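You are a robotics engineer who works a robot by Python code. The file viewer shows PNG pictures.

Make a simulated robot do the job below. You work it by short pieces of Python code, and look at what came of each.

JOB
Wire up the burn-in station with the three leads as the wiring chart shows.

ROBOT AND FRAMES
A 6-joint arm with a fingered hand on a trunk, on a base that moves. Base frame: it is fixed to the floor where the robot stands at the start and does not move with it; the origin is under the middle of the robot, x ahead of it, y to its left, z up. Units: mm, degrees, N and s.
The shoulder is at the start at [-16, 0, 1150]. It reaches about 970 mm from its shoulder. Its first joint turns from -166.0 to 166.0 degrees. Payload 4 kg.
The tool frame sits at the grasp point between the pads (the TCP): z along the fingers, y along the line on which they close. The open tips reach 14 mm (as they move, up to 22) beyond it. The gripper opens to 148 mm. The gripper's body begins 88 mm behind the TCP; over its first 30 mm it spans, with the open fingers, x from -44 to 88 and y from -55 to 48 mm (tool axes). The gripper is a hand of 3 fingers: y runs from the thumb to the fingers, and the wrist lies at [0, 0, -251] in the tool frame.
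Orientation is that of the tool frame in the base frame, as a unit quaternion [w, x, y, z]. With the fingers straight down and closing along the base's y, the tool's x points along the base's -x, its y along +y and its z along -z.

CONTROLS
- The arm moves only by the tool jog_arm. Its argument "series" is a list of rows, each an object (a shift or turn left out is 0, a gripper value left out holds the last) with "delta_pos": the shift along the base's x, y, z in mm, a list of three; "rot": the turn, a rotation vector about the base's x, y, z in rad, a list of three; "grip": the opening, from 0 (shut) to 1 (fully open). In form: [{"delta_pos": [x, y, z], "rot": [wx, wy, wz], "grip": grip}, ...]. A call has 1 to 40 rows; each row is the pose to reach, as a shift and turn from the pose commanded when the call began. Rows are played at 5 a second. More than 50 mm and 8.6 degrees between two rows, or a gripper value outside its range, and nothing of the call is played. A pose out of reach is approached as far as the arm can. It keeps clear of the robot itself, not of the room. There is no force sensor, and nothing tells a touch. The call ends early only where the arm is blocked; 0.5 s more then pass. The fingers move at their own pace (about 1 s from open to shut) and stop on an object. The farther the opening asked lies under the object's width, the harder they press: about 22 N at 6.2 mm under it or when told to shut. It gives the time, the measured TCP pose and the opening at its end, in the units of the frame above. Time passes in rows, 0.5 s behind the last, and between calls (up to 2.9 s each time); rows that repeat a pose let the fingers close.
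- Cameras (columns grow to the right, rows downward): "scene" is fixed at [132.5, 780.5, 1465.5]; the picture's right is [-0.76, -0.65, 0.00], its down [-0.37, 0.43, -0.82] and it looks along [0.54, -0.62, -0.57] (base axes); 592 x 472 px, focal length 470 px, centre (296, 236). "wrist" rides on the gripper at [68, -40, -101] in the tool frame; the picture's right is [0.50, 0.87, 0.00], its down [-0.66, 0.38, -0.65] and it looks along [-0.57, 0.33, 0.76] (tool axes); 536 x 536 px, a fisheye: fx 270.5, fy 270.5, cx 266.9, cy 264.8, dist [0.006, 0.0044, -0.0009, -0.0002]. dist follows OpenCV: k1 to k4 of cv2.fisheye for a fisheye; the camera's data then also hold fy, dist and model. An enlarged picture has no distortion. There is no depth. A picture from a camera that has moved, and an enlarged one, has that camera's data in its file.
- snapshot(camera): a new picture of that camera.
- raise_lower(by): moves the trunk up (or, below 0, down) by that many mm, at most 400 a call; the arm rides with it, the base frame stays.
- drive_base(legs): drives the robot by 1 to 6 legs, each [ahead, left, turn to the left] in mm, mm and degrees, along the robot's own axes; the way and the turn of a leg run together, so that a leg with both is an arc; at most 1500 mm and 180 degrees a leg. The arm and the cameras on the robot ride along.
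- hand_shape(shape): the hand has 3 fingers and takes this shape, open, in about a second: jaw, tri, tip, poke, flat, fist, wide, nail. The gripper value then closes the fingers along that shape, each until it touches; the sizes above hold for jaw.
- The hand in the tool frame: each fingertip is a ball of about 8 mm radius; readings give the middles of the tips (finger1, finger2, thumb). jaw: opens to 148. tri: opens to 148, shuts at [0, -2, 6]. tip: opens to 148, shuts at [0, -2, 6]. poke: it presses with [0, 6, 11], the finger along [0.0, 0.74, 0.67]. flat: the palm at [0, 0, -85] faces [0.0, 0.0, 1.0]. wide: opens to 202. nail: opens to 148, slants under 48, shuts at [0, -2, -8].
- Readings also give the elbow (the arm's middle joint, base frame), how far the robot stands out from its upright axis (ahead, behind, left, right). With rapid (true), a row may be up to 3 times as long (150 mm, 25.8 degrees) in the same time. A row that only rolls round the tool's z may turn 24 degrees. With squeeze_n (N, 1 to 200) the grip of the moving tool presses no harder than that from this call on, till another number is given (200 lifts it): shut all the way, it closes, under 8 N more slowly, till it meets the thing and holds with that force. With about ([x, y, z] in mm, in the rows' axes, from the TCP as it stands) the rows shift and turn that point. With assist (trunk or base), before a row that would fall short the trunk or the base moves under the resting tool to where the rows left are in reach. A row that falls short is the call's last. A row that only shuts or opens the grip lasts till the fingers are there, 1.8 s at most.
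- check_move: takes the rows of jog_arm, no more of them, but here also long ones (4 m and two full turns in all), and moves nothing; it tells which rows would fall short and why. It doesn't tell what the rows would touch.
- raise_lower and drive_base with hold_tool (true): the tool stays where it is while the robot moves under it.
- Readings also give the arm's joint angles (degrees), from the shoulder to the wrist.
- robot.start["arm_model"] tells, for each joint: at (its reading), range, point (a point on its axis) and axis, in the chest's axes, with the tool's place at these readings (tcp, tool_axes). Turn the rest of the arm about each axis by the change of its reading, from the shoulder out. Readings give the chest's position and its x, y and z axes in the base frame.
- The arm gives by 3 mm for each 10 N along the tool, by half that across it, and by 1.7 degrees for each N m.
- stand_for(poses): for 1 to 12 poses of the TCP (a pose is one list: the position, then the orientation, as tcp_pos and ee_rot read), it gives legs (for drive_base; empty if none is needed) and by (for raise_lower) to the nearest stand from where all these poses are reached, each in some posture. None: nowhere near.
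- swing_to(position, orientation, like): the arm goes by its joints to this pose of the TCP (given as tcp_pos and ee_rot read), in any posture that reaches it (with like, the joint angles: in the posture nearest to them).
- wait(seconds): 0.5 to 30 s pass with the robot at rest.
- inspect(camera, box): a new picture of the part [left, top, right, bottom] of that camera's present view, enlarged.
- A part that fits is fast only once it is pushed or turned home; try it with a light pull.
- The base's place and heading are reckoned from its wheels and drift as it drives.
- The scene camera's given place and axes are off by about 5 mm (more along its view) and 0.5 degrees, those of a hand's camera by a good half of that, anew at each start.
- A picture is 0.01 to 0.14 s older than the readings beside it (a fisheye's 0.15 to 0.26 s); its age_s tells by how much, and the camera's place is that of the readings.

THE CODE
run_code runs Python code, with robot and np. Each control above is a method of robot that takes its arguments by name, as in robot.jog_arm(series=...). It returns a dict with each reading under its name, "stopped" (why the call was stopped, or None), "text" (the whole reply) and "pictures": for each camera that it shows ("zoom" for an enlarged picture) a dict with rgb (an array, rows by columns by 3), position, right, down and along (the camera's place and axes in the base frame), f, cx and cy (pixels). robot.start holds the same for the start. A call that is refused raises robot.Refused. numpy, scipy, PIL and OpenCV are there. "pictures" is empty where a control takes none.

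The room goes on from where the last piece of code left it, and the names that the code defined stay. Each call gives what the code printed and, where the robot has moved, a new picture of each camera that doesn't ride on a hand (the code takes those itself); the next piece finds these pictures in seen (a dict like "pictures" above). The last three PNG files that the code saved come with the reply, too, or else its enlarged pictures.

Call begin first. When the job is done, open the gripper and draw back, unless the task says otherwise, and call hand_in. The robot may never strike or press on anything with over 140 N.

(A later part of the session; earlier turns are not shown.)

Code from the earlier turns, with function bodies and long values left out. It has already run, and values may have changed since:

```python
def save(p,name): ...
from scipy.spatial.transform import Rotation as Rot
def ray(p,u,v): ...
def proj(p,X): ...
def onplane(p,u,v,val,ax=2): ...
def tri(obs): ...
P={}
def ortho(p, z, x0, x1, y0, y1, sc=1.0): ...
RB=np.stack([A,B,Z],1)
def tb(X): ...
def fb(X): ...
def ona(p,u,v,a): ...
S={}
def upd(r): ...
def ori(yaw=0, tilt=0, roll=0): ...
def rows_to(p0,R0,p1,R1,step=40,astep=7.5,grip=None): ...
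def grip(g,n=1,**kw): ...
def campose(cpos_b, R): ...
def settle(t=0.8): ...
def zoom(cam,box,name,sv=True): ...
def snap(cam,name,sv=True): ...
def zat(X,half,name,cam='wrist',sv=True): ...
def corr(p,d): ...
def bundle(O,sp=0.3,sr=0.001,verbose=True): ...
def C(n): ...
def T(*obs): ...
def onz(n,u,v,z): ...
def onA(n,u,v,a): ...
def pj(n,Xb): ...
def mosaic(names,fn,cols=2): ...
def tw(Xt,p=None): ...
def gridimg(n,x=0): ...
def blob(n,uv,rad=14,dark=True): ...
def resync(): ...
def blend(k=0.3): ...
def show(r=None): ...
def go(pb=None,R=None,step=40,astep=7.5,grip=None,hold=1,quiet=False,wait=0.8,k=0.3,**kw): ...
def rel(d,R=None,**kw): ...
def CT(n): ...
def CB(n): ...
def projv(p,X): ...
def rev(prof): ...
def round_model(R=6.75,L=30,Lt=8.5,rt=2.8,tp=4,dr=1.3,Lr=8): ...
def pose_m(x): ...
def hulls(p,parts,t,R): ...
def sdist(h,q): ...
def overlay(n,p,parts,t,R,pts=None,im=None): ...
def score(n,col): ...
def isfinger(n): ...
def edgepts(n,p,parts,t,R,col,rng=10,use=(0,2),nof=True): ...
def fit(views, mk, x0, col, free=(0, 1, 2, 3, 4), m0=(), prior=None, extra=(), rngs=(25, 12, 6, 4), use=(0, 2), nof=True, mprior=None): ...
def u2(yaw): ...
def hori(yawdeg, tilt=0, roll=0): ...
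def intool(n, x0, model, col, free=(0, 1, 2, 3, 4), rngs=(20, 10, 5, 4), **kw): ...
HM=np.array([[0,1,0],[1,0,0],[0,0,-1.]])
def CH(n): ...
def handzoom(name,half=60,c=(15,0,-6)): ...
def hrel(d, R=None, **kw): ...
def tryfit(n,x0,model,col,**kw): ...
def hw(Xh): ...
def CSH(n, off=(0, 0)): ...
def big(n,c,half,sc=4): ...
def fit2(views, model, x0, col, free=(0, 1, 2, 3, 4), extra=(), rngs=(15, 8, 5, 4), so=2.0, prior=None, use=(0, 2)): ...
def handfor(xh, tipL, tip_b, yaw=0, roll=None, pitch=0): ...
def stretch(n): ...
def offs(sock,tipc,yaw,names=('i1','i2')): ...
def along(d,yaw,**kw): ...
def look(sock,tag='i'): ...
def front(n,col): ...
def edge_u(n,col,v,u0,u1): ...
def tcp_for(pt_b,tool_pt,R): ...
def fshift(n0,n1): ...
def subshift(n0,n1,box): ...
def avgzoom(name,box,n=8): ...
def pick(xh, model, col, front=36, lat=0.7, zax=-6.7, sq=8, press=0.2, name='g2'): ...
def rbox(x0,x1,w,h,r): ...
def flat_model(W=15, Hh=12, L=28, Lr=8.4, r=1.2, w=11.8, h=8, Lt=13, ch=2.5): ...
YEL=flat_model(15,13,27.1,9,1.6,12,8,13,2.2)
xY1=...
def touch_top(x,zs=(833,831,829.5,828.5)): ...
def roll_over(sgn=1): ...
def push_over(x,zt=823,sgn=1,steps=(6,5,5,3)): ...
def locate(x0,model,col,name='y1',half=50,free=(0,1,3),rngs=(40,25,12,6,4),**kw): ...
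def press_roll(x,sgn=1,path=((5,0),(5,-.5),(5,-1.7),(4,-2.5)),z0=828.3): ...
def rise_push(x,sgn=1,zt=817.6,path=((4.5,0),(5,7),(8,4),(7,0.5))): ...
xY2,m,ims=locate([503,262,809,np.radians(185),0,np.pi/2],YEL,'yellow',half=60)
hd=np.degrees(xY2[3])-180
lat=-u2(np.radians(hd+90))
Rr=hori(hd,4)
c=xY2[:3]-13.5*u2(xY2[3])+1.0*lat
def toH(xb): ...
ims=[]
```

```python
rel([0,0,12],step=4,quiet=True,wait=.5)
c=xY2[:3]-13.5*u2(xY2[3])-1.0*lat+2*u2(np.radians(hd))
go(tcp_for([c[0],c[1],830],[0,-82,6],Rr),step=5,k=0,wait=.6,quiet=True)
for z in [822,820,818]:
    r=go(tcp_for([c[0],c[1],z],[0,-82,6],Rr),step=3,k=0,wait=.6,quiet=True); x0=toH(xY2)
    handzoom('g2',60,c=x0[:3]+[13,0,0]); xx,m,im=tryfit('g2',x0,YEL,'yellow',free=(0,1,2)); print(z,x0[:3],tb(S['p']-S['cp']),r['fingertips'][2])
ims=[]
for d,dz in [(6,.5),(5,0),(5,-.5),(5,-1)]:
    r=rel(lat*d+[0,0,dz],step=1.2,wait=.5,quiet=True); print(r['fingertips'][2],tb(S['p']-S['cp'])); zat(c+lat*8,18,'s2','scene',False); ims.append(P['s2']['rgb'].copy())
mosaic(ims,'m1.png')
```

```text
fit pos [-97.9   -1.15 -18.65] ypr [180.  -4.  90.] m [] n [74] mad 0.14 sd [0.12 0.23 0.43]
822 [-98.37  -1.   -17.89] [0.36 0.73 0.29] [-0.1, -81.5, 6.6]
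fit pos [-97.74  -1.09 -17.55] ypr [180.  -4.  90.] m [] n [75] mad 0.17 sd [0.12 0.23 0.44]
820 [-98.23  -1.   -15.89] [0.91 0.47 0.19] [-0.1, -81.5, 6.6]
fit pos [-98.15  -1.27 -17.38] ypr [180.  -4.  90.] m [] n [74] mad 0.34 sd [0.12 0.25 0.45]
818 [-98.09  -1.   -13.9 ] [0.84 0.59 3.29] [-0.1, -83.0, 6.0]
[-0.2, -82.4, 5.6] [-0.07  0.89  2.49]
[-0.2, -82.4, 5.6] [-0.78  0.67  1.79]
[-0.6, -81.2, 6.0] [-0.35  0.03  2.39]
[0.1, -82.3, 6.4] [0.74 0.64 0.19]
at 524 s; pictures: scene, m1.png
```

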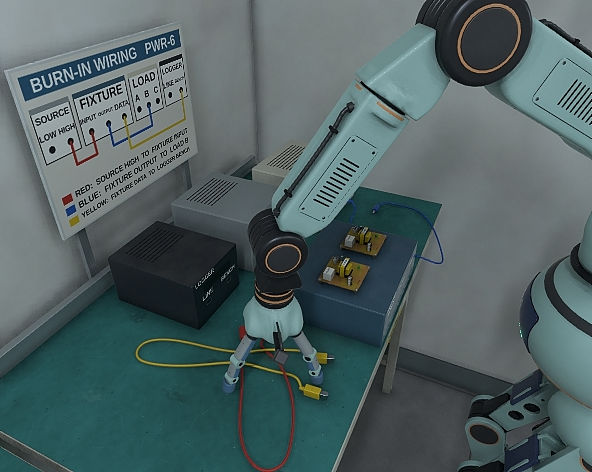

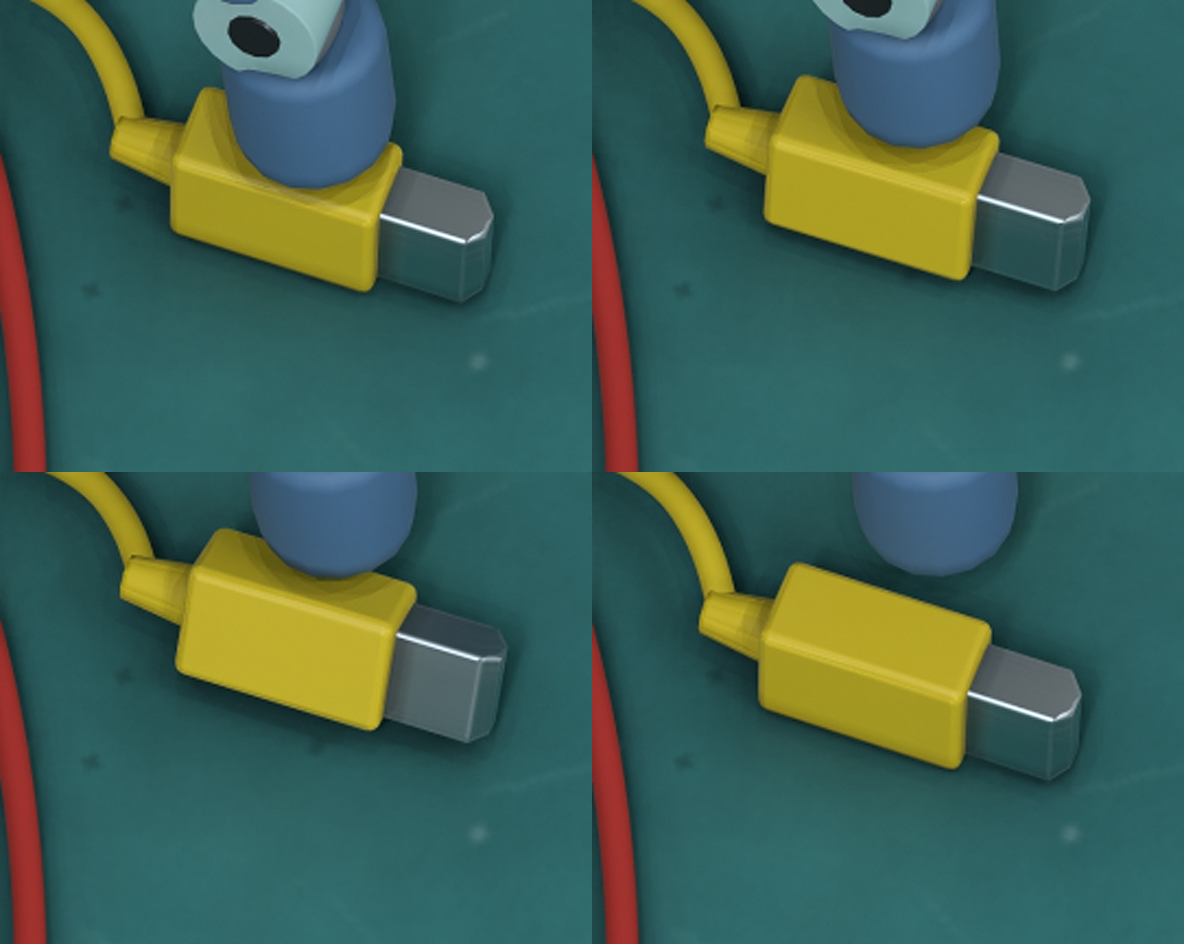

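```python
def path(pts,R=None,wait=.5):
    rows=[{'delta_pos':(fb(q)-S['cp']).tolist()} for q in pts]; rows.append(rows[-1])
    r=upd(robot.jog_arm(series=rows)); S['cp']=fb(pts[-1]); st=r['stopped']
    if st: print(r['text']); resync()
    return settle(wait)
def arc_roll(x,sgn=-1,zc=821.0):
    hd=np.degrees(x[3])-180; lat=sgn*u2(np.radians(hd+90)); Rr=hori(hd,4)
    piv=x[:3]-11.5*u2(x[3])+6.5*lat; piv[2]=zc-22
    def pt(t,rad=22,press=3):
        t=np.radians(t); X=-2.5*np.cos(t)+rad*np.sin(t)-0.4*press*np.sin(t); Zz=2.5*np.sin(t)+rad*np.cos(t)-press*np.cos(t)
        return tcp_for(piv+lat*X+[0,0,Zz],[0,-82,6],Rr)
    go(pt(0,36,0),Rr,step=8,k=0,quiet=True,wait=.5); go(pt(0),step=3,k=0,quiet=True,wait=.5); ims=[]
    def sh(): zat(piv+[0,0,8],18,'s2','scene',False); ims.append(P['s2']['rgb'].copy()); print(tb(S['p']-S['cp']))
    path([pt(t) for t in np.arange(3,31,3)]); sh()
    path([pt(t) for t in np.arange(33,46,3)]); sh()
    path([pt(t) for t in np.arange(48,58,3)]); sh()
    path([pt(55,r,0) for r in np.arange(22,38,2)]); sh()
    return ims
rel([0,0,15],step=5,quiet=True,wait=.5); hrel([-25,25,25],step=8,quiet=True)
xY2,m,ims=locate(xY2,YEL,'yellow',half=60); mosaic(ims,'m2.png',1)
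ims=arc_roll(xY2); mosaic(ims,'m1.png')
```

```text
fit pos [507.33 260.14 809.  ] ypr [183.79   0.    90.  ] m [] n [96] mad 0.28 sd [0.05 0.06 0.2 ]
[-1.41 -0.01  2.19]
[-0.54 -0.23 -0.51]
[-0.14  0.65 -0.25]
[-0.64  0.55 -0.5 ]
at 541 s; pictures: scene, m2.png, m1.png
```

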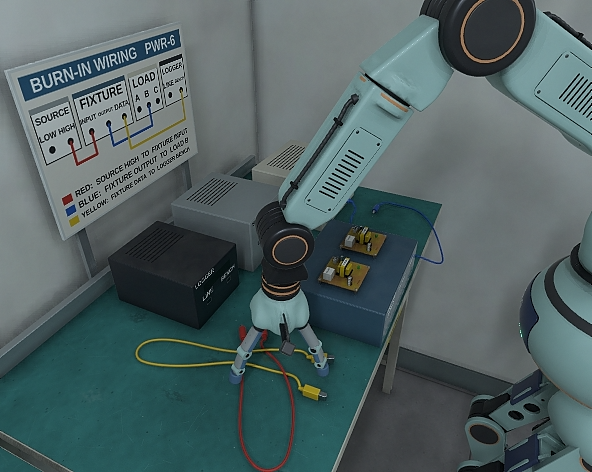

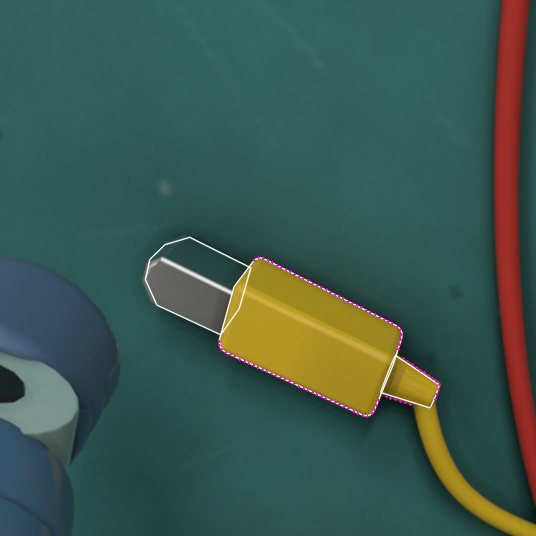

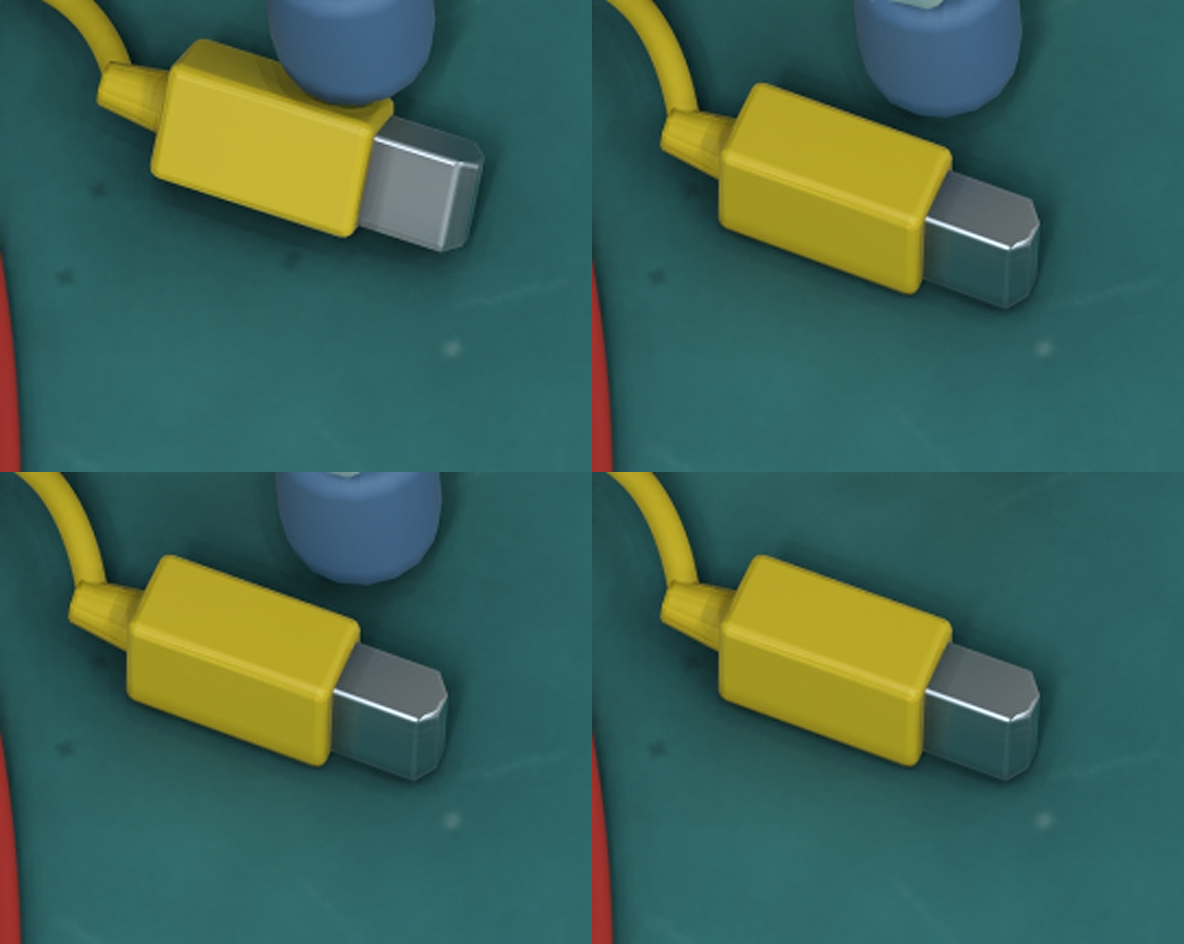

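```python
def quick_roll(x,sgn=-1,z=817.8,dist=42,dz=-3,back=18):
    hd=np.degrees(x[3])-180; lat=sgn*u2(np.radians(hd+90)); Rr=hori(hd,4)
    c=x[:3]-back*u2(x[3])-3*lat
    go(tcp_for([c[0],c[1],835],[0,-82,6],Rr),Rr,step=8,k=0,quiet=True,wait=.5)
    go(tcp_for([c[0],c[1],z],[0,-82,6],Rr),step=3,k=0,wait=.5)
    zat(c,18,'s1','scene',False)
    path([tb(S['cp'])+lat*dist+[0,0,dz]],wait=1.0)
    zat(c+10*lat,18,'s2','scene',False)
    rel([0,0,25],step=8,quiet=True,wait=.5)
    return ['s1','s2']
rel([0,0,15],step=5,quiet=True,wait=.5); hrel([-25,35,20],step=8,quiet=True)
xY2,m,ims=locate(xY2,YEL,'yellow',half=60)
mosaic(quick_roll(xY2),'m1.png')
```

```text
fit pos [508.17 264.5  809.  ] ypr [181.63   0.    90.  ] m [] n [99] mad 0.57 sd [0.07 0.06 0.24]
t 549.0 tcp [607.61 270.19 830.4 ] err [ 0.19 -0.14  0.89] rot err [0.03 0.63 0.03] y [1.   0.03 0.06] z [ 0.06  0.   -1.  ] w 147.4 stop None J [-33.6, 50.0, 0.0, 87.8, -8.8, 34.7, 39.0]
at 552 s; pictures: scene, m1.png
```

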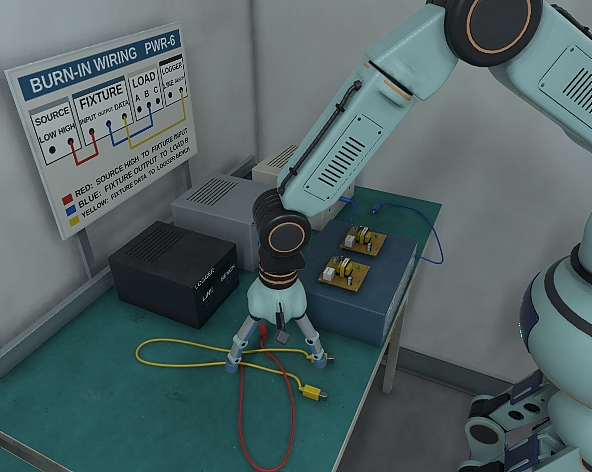

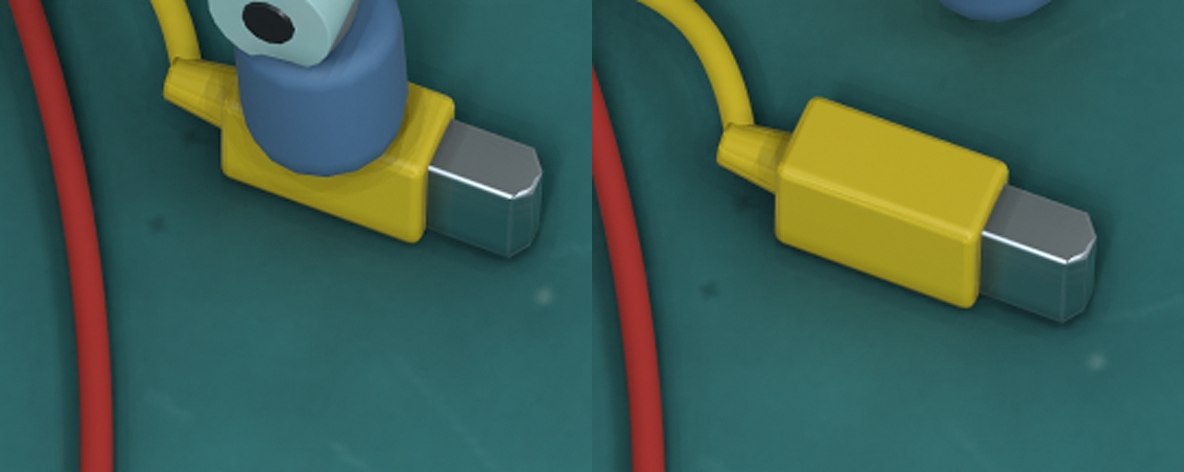

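```python
rel([0,0,80],step=20,quiet=True)
upd(robot.hand_shape(shape='tip')); grip(28/148,2,squeeze_n=12)
g=xY1[:3]-29*u2(xY1[3])
go([580,230,960],hori(100),astep=8,quiet=True)
go([g[0],g[1]+15,940],hori(198.2),astep=8)
go([g[0],g[1],900],step=15,quiet=True); go([g[0],g[1],832],step=12)
handzoom('g2',70); xh,m,ims=tryfit('g2',toH(xY1),YEL,'yellow',free=(0,1,2,3),rngs=(35,20,10,5,4))
mosaic(ims,'m1.png',1)
```

```text
t 565.8 tcp [552.52 212.64 940.6 ] err [-0.69  1.11  0.6 ] rot err [-0.08  0.08  0.11] y [-0.95 -0.31  0.  ] z [-0. -0. -1.] w 27.6 stop None J [-31.3, 31.1, 0.0, 103.6, -4.6, 40.5, -163.3]
t 569.9 tcp [553.41 196.89 830.6 ] err [ 0.21  0.35 -1.4 ] rot err [-0.04  0.2   0.05] y [-0.95 -0.31  0.  ] z [-0. -0. -1.] w 27.6 stop None J [-29.0, 43.0, 0.0, 104.7, -6.0, 27.5, -163.7]
fit pos [ 27.42   1.46 -21.56] ypr [ 0.03  0.11 89.98] m [] n [77] mad 0.2 sd [0.13 0.28 0.39 0.26]
at 570 s; pictures: scene, m1.png
```

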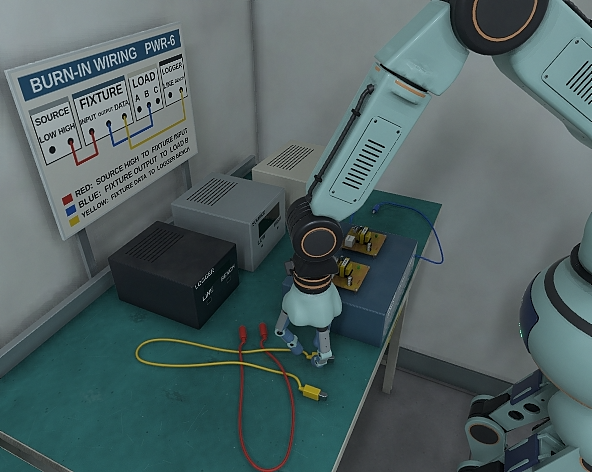

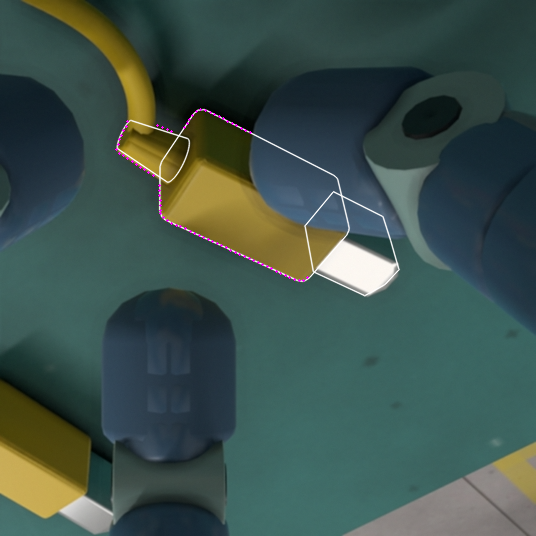

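```python
def center(xh,model,col,front,lat=0.7,zax=-6.7,press=0.0,name='g2'):
    yaw=np.degrees(xh[3]); cur=np.degrees(np.arctan2(*(RB.T@S['cR'])[[1,0],1]))
    Fw=tb(S['cp'])+RB.T@S['cR']@HM@xh[:3]
    R=hori(cur+yaw); tgt=Fw-RB.T@R@HM@np.array([front,lat,zax])
    go([tgt[0],tgt[1],tb(S['cp'])[2]],R,step=6,k=0,wait=.5,quiet=True)
    go(tgt+[0,0,2.5],step=4,k=0,wait=.6,quiet=True)
    handzoom(name,60); x,m,ims=tryfit(name,[front,lat,zax-2.5,0,0,xh[5]],model,col,free=(0,1,2,3))
    hrel([x[0]-front,x[1]-lat,0],wait=.5,quiet=True)
    rel([0,0,x[2]-zax-press],step=2,wait=.5)
    return np.array([front,lat,zax,x[3],0,xh[5]]),ims
xh,ims=center(xh,YEL,'yellow',29,zax=-5.9)
r=grip(13/148,2,squeeze_n=12); r=settle(.5); print(r['width'],r['fingertips'])
handzoom('g2',55); xh,m,im=tryfit('g2',xh,YEL,'yellow',free=(0,1,2,3,4,5),prior={5:(np.pi/2,.1),4:(0,.1)}); ims+=im
for dz in [4,8]:
    r=rel([0,0,dz],step=2,wait=.5,quiet=True); print(r['width'],r['fingertips'])
    handzoom('g2',55); xh,m,im=tryfit('g2',xh,YEL,'yellow',free=(0,1,2,3,4,5),prior={5:(np.pi/2,.1),4:(0,.1)}); ims+=im
mosaic(ims,'m1.png')
```

```text
fit pos [29.7   0.32 -9.28] ypr [-0.43  0.   89.98] m [] n [74] mad 0.21 sd [0.09 0.16 0.2  0.19]
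t 574.8 tcp [553.67 195.98 815.6 ] err [-0.51 -0.57  0.51] rot err [ 0.17 -0.32 -0.1 ] y [-0.95 -0.31 -0.01] z [ 0.01  0.   -1.  ] w 28.4 stop None J [-28.8, 44.9, 0.0, 104.4, -6.5, 25.4, -163.3]
16.5 [[11.2, 6.0, 5.2], [-12.1, 5.5, 5.5], [0.1, -13.3, 4.6]]
fit pos [23.08  5.85  2.63] ypr [ -6.74   8.38 100.15] m [] n [58] mad 0.12 sd [0.44 0.77 0.95 0.54 0.68 2.93]
16.5 [[11.2, 6.0, 5.2], [-12.1, 5.5, 5.5], [0.1, -13.3, 4.6]]
fit pos [29.27 -1.93 -7.03] ypr [ 2.12 -3.06 86.27] m [] n [66] mad 0.12 sd [0.31 0.36 0.44 0.74 1.   1.1 ]
16.5 [[11.2, 6.0, 5.2], [-12.1, 5.5, 5.5], [0.1, -13.3, 4.6]]
fit pos [28.51 -1.21 -6.13] ypr [ 0.47 -0.83 86.54] m [] n [64] mad 0.19 sd [0.41 0.56 0.64 0.75 1.01 1.97]
at 579 s; pictures: scene, m1.png
```

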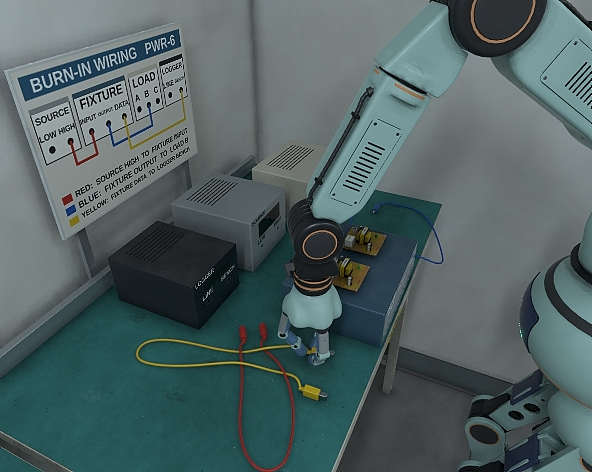

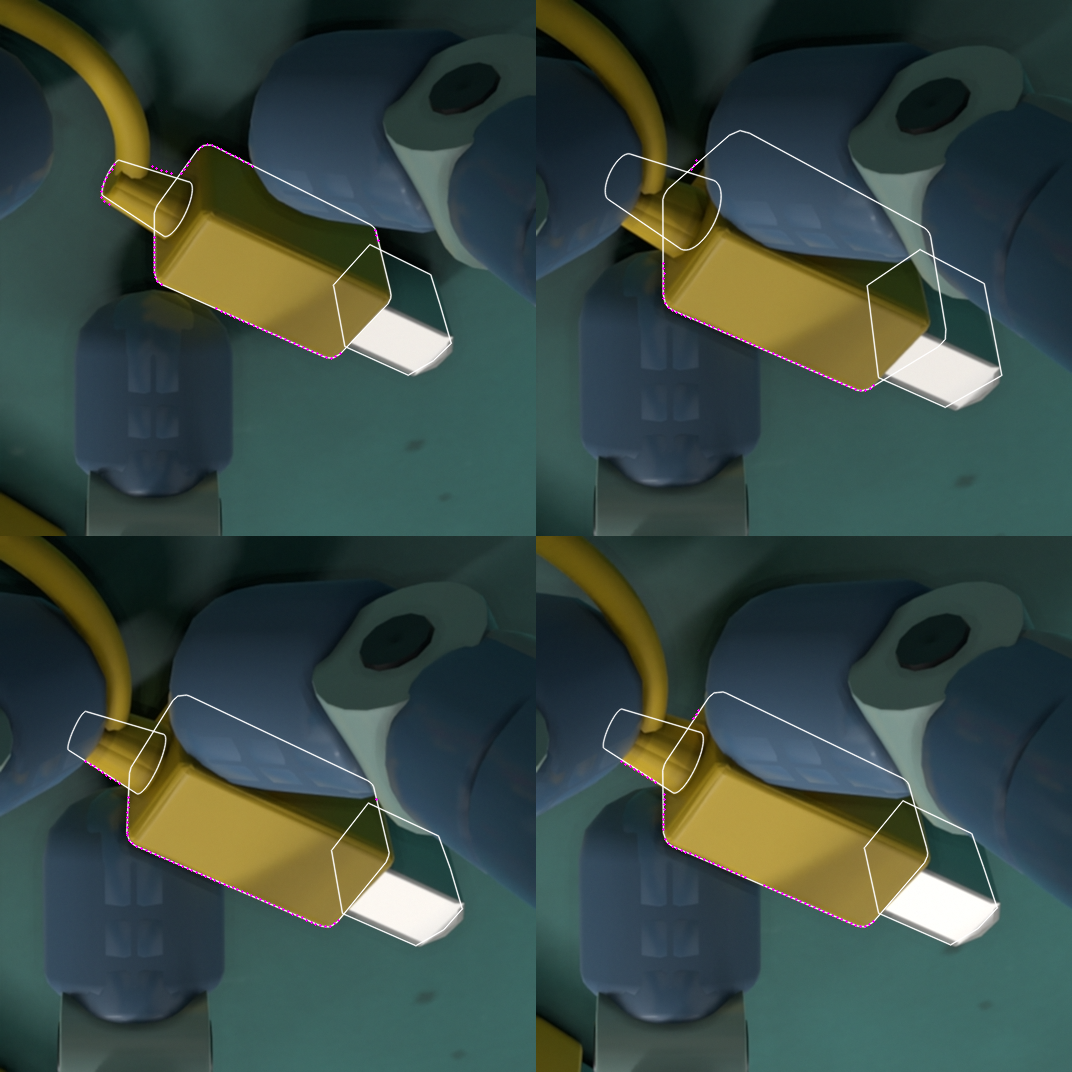

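```python
go([575,195,880],hori(190),step=8,astep=4,k=0)
go([630,185,935],hori(180),step=8,astep=4,k=0)
zat([660,220,830],70,'s1','scene',False)
go([680,165,990],hori(180),step=8,astep=4,k=0)
zat([680,220,850],70,'s2','scene',False); handzoom('g2',55)
mosaic(['s1','s2','g2'],'m1.png')
```

```text
t 582.2 tcp [574.26 194.13 880.3 ] err [-0.74 -0.87  0.3 ] rot err [ 0.16 -0.01 -0.01] y [-0.98 -0.17 -0.  ] z [ 0.  0. -1.] w 16.5 stop None J [-28.0, 38.5, 0.0, 101.9, -4.7, 34.4, -158.0]
t 585.5 tcp [629.23 184.51 936.4 ] err [-0.77 -0.49  1.4 ] rot err [-0.25 -0.05  0.26] y [-1. -0. -0.] z [ 0. -0. -1.] w 16.4 stop None J [-24.8, 37.4, 0.0, 91.2, -3.8, 46.1, -152.6]
t 588.6 tcp [679.78 163.77 989.1 ] err [-0.22 -1.23 -0.9 ] rot err [-0.25 -0.05  0.26] y [-1. -0. -0.] z [ 0. -0. -1.] w 16.4 stop None J [-21.2, 37.9, 0.0, 79.4, -2.8, 57.2, -157.4]
at 589 s; pictures: scene, m1.png
```

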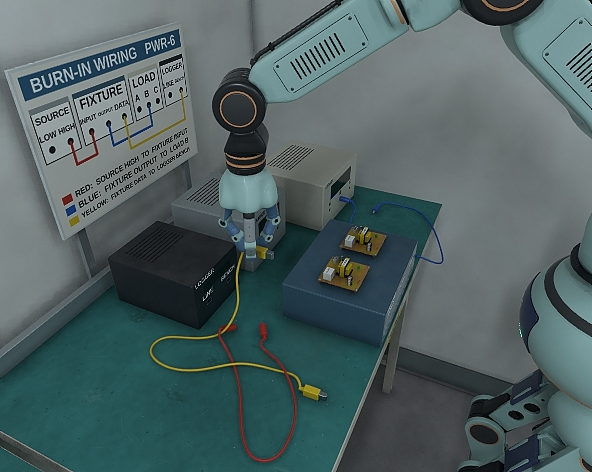

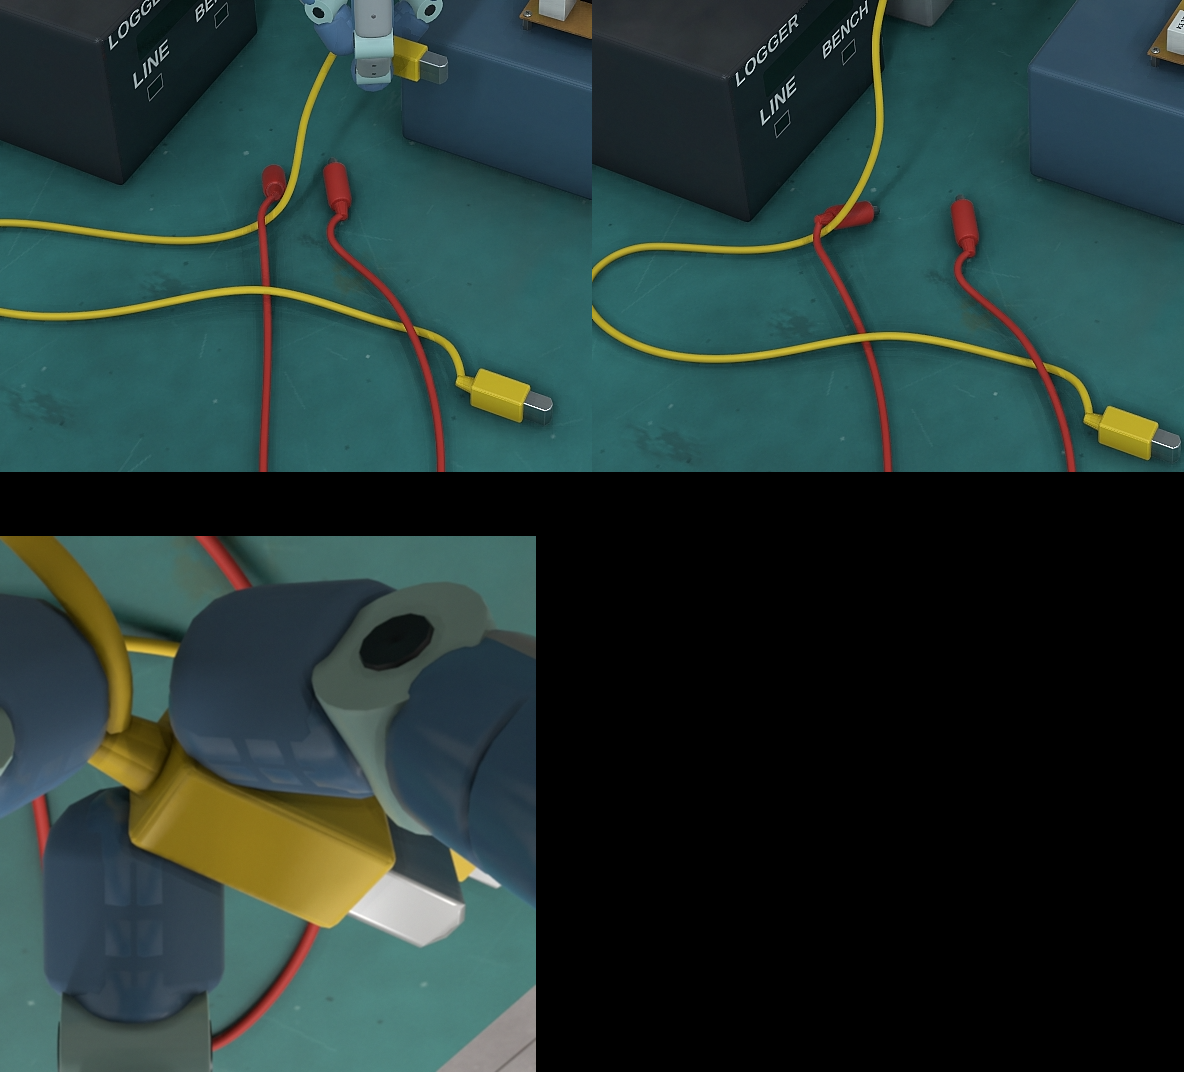

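```python
go([695,90,1000],step=8,k=0)
zat([700,190,840],60,'s1','scene',False)
go([700,20,1020],step=8,k=0)
zat([700,190,840],60,'s2','scene',False)
mosaic(['s1','s2'],'m1.png')
```

```text
t 593.0 tcp [694.75  90.09 999.5 ] err [-0.25  0.09 -0.5 ] rot err [-0.25 -0.05  0.26] y [-1. -0. -0.] z [ 0. -0. -1.] w 16.4 stop None J [-13.7, 35.8, 0.0, 81.0, -1.9, 57.4, -165.2]
t 596.1 tcp [ 700.82   20.94 1019.3 ] err [ 0.82  0.94 -0.7 ] rot err [-0.09 -0.07 -0.4 ] y [-1.    0.01 -0.  ] z [ 0. -0. -1.] w 16.2 stop None J [-6.8, 33.2, 0.0, 82.1, -1.0, 58.7, -172.2]
at 596 s; pictures: scene, m1.png
```

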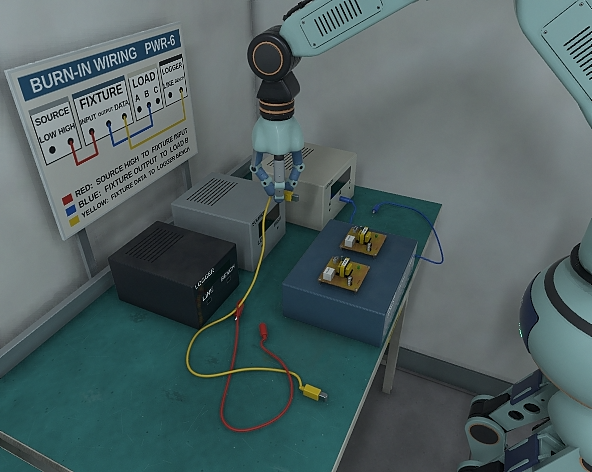

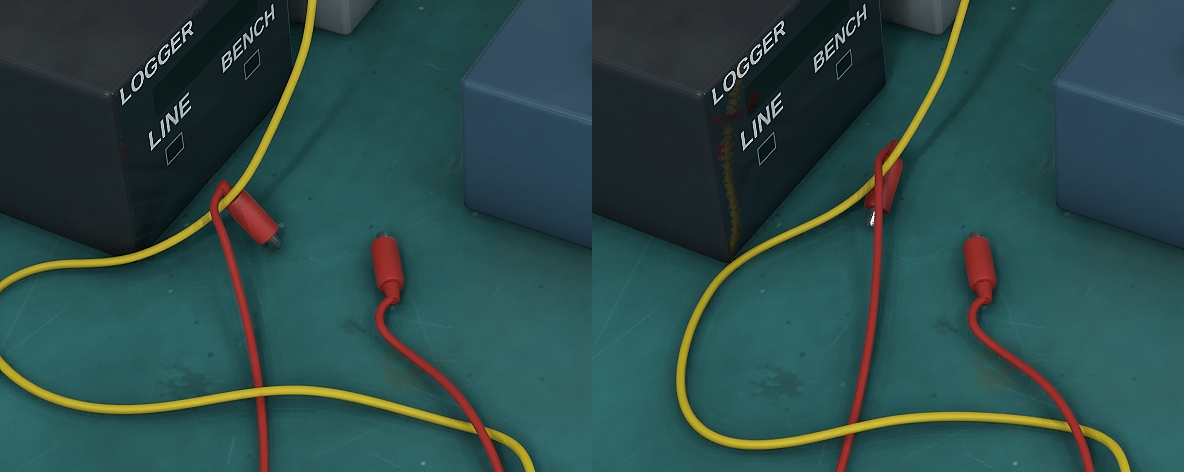

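```python
go([670,150,960],hori(178),step=8,k=0,quiet=True)
go([560,205,890],hori(180),step=8,k=0.3)
zat([640,210,820],75,'s1','scene')
def chk(pb,R):
    d=fb(pb)-S['cp']; w=Rot.from_matrix(R@S['cR'].T).as_rotvec()
    return robot.check_move(series=[{'delta_pos':d.tolist(),'rot':w.tolist()}])['text']
print('pitch',chk([560,205,850],hori(180,-72)))
print('lean +a',chk([560,200,832],hori(90,0,50)))
print('lean +b',chk([560,200,832],hori(180,0,50)))
print(RB.T@hori(90,0,50),RB.T@hori(180,0,50))
```

```text
t 608.0 tcp [561.66 204.61 890.  ] err [ 1.66 -0.39  0.  ] rot err [ 0.16 -0.02 -0.15] y [-1.  0. -0.] z [ 0.  0. -1.] w 13.9 stop None J [-29.8, 36.6, 0.0, 103.7, -5.1, 34.6, -145.8]
pitch every row is in reach
fingertips at the last pose, as now bent (base frame): [[487.0, 340.0, 843.0], [481.0, 364.0, 842.0], [489.0, 353.0, 861.0]]
lean +a every row is in reach
fingertips at the last pose, as now bent (base frame): [[470.0, 349.0, 838.0], [484.0, 353.0, 818.0], [482.0, 332.0, 829.0]]
lean +b every row is in reach
fingertips at the last pose, as now bent (base frame): [[480.0, 333.0, 838.0], [476.0, 348.0, 818.0], [496.0, 346.0, 829.0]]
[[-0.64  0.   -0.77]
 [ 0.    1.    0.  ]
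 [ 0.77  0.   -0.64]] [[-0.   -1.   -0.  ]
 [-0.64  0.   -0.77]
 [ 0.77  0.   -0.64]]
at 608 s; pictures: scene, s1.png
```

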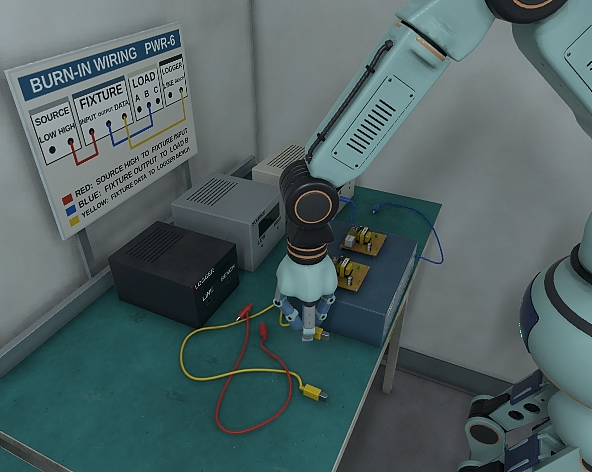

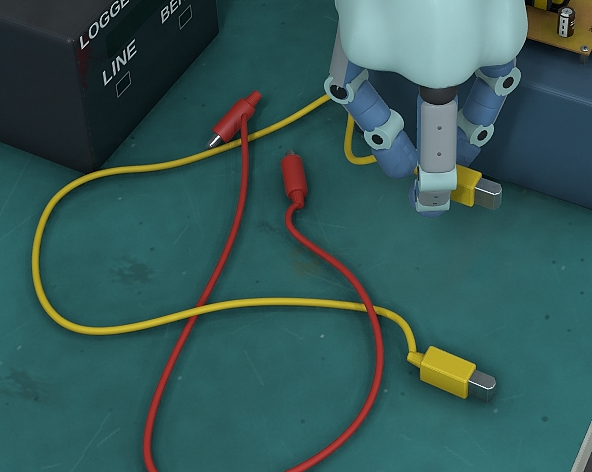

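```python
print(S['r']['fingertips'])
handzoom('g2',55); xh,m,im=tryfit('g2',[29,-1,-6,0,0,np.pi/2],YEL,'yellow',free=(0,1,2,3,4,5),prior={5:(np.pi/2,.05),4:(0,.05),1:(-.5,.5)})
zat(hw([15,0,-5]),20,'s1','scene',False); snap('wrist','w8',False)
mosaic(im+['s1','w8'],'m1.png')
```

```text
[[12.3, 5.8, 4.6], [-13.2, 6.3, 6.4], [-0.4, -12.9, 5.4]]
fit pos [27.71  0.89 -4.92] ypr [-1.25  1.49 93.95] m [] n [49] mad 0.19 sd [0.34 0.53 0.64 0.6  0.86 2.2 ]
at 608 s; pictures: m1.png
```

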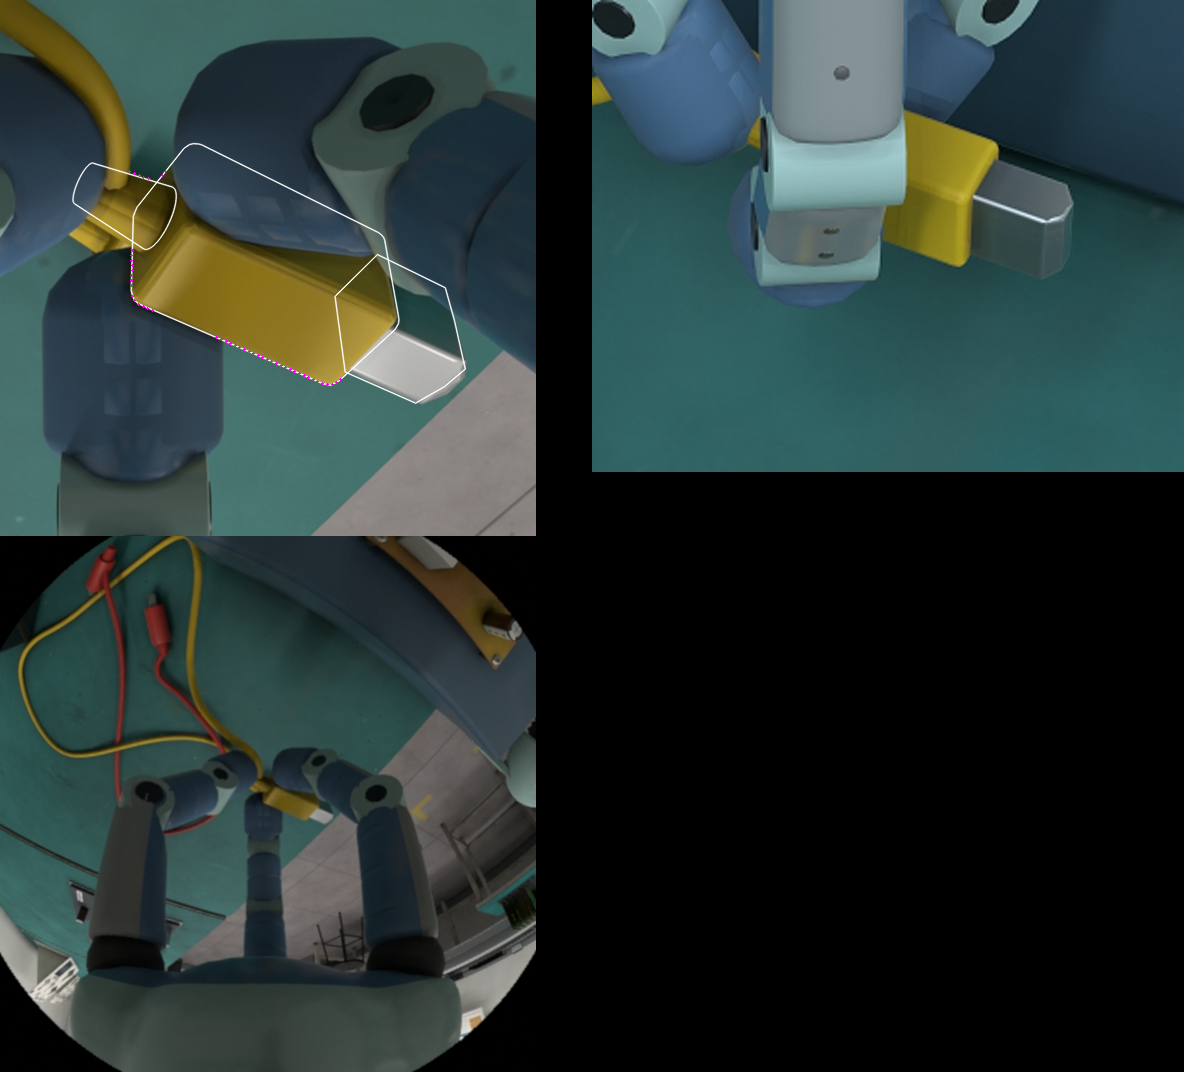

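```python
def ptb(ptH): return tb(S['cp'])+RB.T@S['cR']@HM@np.array(ptH,float)
def go_pt(ptH,pb=None,R=None,step=10,astep=4,wait=.6,quiet=False,**kw):
    ptH=np.array(ptH,float); p0=ptb(ptH); p1=p0 if pb is None else np.array(pb,float); R0=S['cR']; R1=R0 if R is None else R
    w=Rot.from_matrix(R1@R0.T).as_rotvec(); n=max(1,int(np.ceil(np.linalg.norm(p1-p0)/step)),int(np.ceil(np.degrees(np.linalg.norm(w))/astep))); rows=[]
    for i in range(1,n+1):
        Ri=Rot.from_rotvec(w*i/n).as_matrix()@R0; pi=fb(p0+(p1-p0)*i/n)-Ri@HM@ptH
        rows.append({'delta_pos':(pi-S['cp']).tolist(),'rot':(w*i/n).tolist()})
    rows.append(rows[-1]); assert len(rows)<=40,len(rows)
    r=upd(robot.jog_arm(series=rows,**kw)); st=r['stopped']; txt=r['text']; S['cp']=pi; S['cR']=R1
    if wait: r=settle(wait); r['stopped']=st
    if not quiet or st: show()
    if st: print(txt); resync()
    return r
TIP=[41.5,0,-6]
go_pt(TIP,[520,200,818],step=8)
r=go_pt(TIP,[545,200,816],hori(180,-40),astep=3); print(r['fingertips'])
r=go_pt(TIP,[565,200,812],hori(180,-72),astep=3); print(r['fingertips'])
handzoom('g2',55); zat(ptb([20,0,0]),28,'s1','scene',False); mosaic(['g2','s1'],'m1.png')
```

```text
t 611.1 tcp [561.91 198.61 824.1 ] err [ 0.41 -1.35  0.1 ] rot err [ 0.11 -0.02 -0.11] y [-1.  0. -0.] z [ 0.  0. -1.] w 13.2 stop None J [-28.9, 44.4, 0.0, 102.8, -6.1, 27.6, -145.4]
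t 614.8 tcp [572.6  198.15 846.1 ] err [-0.34 -1.85 -1.17] rot err [-0.17 -0.08  0.13] y [-0.77 -0.   -0.64] z [ 0.64 -0.   -0.77] w 12.3 stop None J [-39.5, 42.6, 0.0, 125.8, -131.1, 37.7, -12.3]
[[12.9, 6.7, 6.1], [-12.5, 7.1, 6.0], [-0.9, -12.7, 5.8]]
t 617.9 tcp [572.65 199.07 852.5 ] err [ 0.54 -0.93 -0.82] rot err [-0.22  0.04  0.21] y [-0.31 -0.   -0.95] z [ 0.95  0.   -0.31] w 12.3 stop None J [-46.6, 60.6, 0.0, 126.6, -134.2, 82.9, 5.1]
[[12.9, 6.7, 6.1], [-12.5, 7.1, 6.0], [-0.9, -12.7, 5.8]]
at 618 s; pictures: scene, m1.png
```

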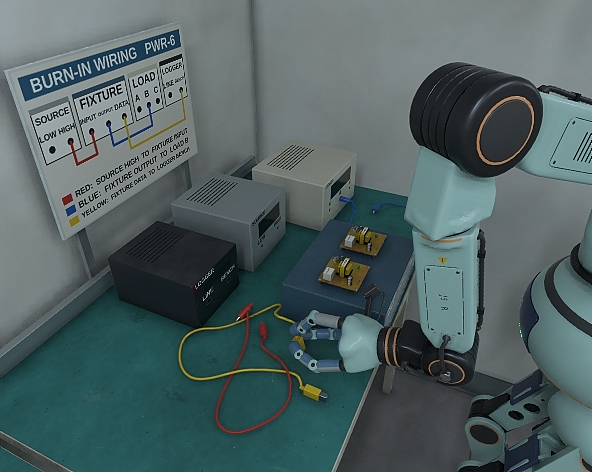

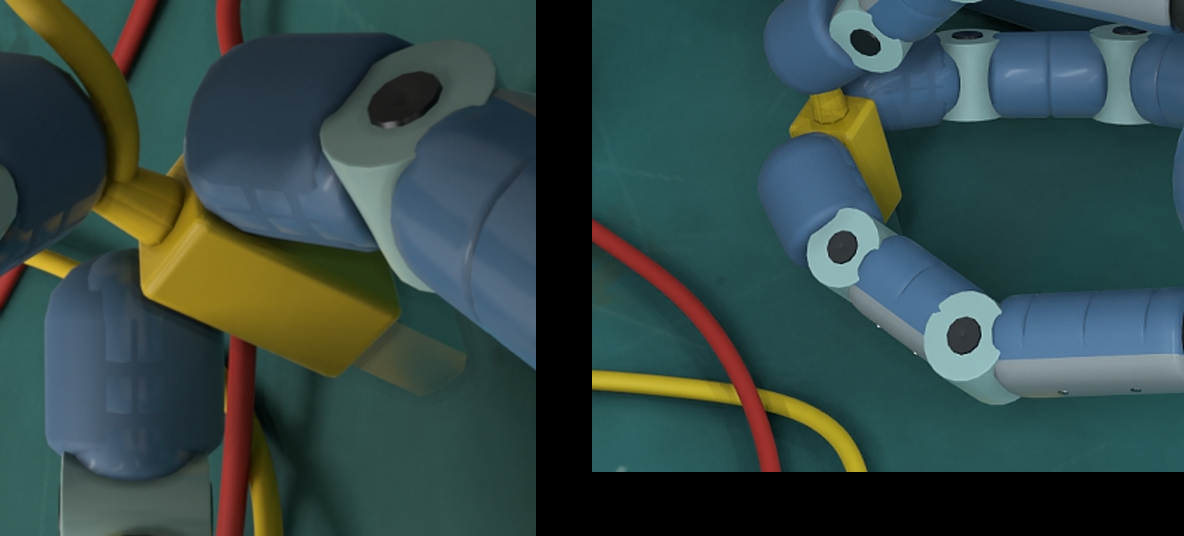

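```python
PIN=[5.5,0,-6]
ims=[]
def sh2():
    handzoom('g2',60,c=(12,0,-14)); zat(ptb([12,0,-8]),28,'s1','scene',False); return [P['g2']['rgb'][:472].copy(),P['s1']['rgb'].copy()]
r=go_pt(TIP,[565,200,802],step=2); print(r['fingertips'],ptb(PIN))
r=go_pt(PIN,[566,200,837.5],hori(180,-64),step=1,astep=1); print(r['width'],r['fingertips']); ims+=sh2()
r=go_pt(PIN,[563,200,837.5],hori(180,-45),step=1,astep=2); print(r['width'],r['fingertips']); ims+=sh2()
mosaic(ims,'m1.png')
```

```text
t 620.0 tcp [572.56 198.37 843.6 ] err [ 0.44 -1.63  0.28] rot err [-0.12 -0.09  0.2 ] y [-0.31 -0.   -0.95] z [ 0.95  0.   -0.31] w 11.2 stop None J [-46.4, 62.1, 0.0, 125.6, -134.3, 83.4, 5.5]
[[12.5, 6.1, 6.0], [-13.5, 4.7, 5.9], [-0.1, -14.3, 6.0]] [576.12 200.   836.24]
t 623.1 tcp [562.09 199.6  846.1 ] err [-0.93 -0.4   1.03] rot err [-0.3  -0.3  -0.25] y [-0.43 -0.   -0.9 ] z [ 0.9  -0.01 -0.43] w 11.2 stop None J [-46.6, 56.4, 0.0, 128.5, -134.0, 73.5, 3.4]
11.2 [[13.1, 6.8, 7.3], [-13.5, 4.7, 5.9], [0.0, -14.8, 5.5]]
t 626.0 tcp [562.24 199.76 846.4 ] err [-0.4  -0.24  0.77] rot err [-0.08 -0.69  0.1 ] y [-0.7  -0.   -0.72] z [ 0.72  0.   -0.7 ] w 11.9 stop None J [-42.2, 44.8, 0.0, 128.6, -133.7, 46.7, -6.1]
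11.9 [[13.1, 6.8, 7.3], [-13.5, 4.7, 5.9], [0.3, -17.4, 6.6]]
at 626 s; pictures: scene, m1.png
```

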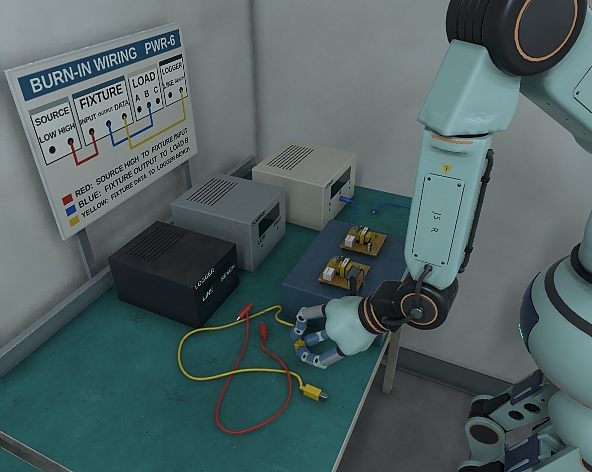

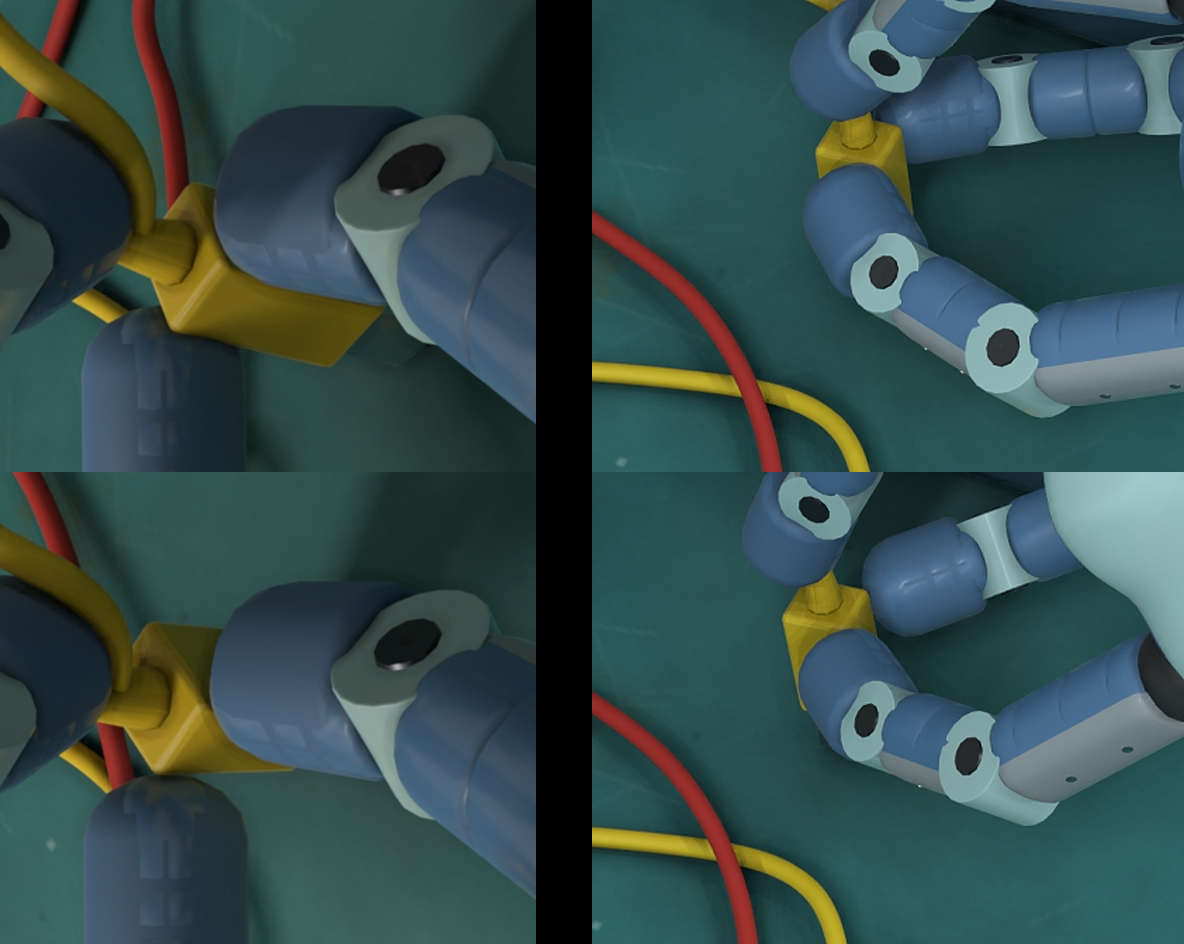

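```python
zat(ptb([12,0,-12]),16,'s1','scene',False); handzoom('g2',45,c=(8,0,-12))
x0=[15,0,-27,0,np.radians(45),np.pi/2]
mosaic([overlay('g2',CH('g2'),YEL,*pose_m(np.array(x0))),overlay('s1',CSH('s1'),YEL,*pose_m(np.array(x0)))],'m2.png')
xh,ims=fit2(['g2','s1'],YEL,x0,'yellow',free=(0,1,2,3,4,5),so=1.0,rngs=(40,25,15,8,5,4),prior={5:(np.pi/2,.1),1:(0,1)})
mosaic(ims,'m1.png')
t,R=pose_m(xh); print('axis in bench',RB.T@S['cR']@HM@R[:,0],'tip',ptb(t+R@[13,0,0]),'fingers in plug frame',[R.T@(HM@np.array(f)-t) for f in S['r']['fingertips']])
```

```text
fit pos [ 18.11   0.15 -27.76] ypr [-0.87 34.24 89.6 ] off [-1.57  0.07] n [75, 49] mad 0.12 sd [0.03 0.07 0.08 0.12 0.09 0.16]
axis in bench [-0.19  0.01 -0.98] tip [567.04 200.02 800.42] fingers in plug frame [array([-21.03,  10.52, -12.71]), array([-23.22,  10.54,  13.92]), array([-41.26,  -2.5 ,   0.37])]
at 626 s; pictures: m2.png, m1.png
```

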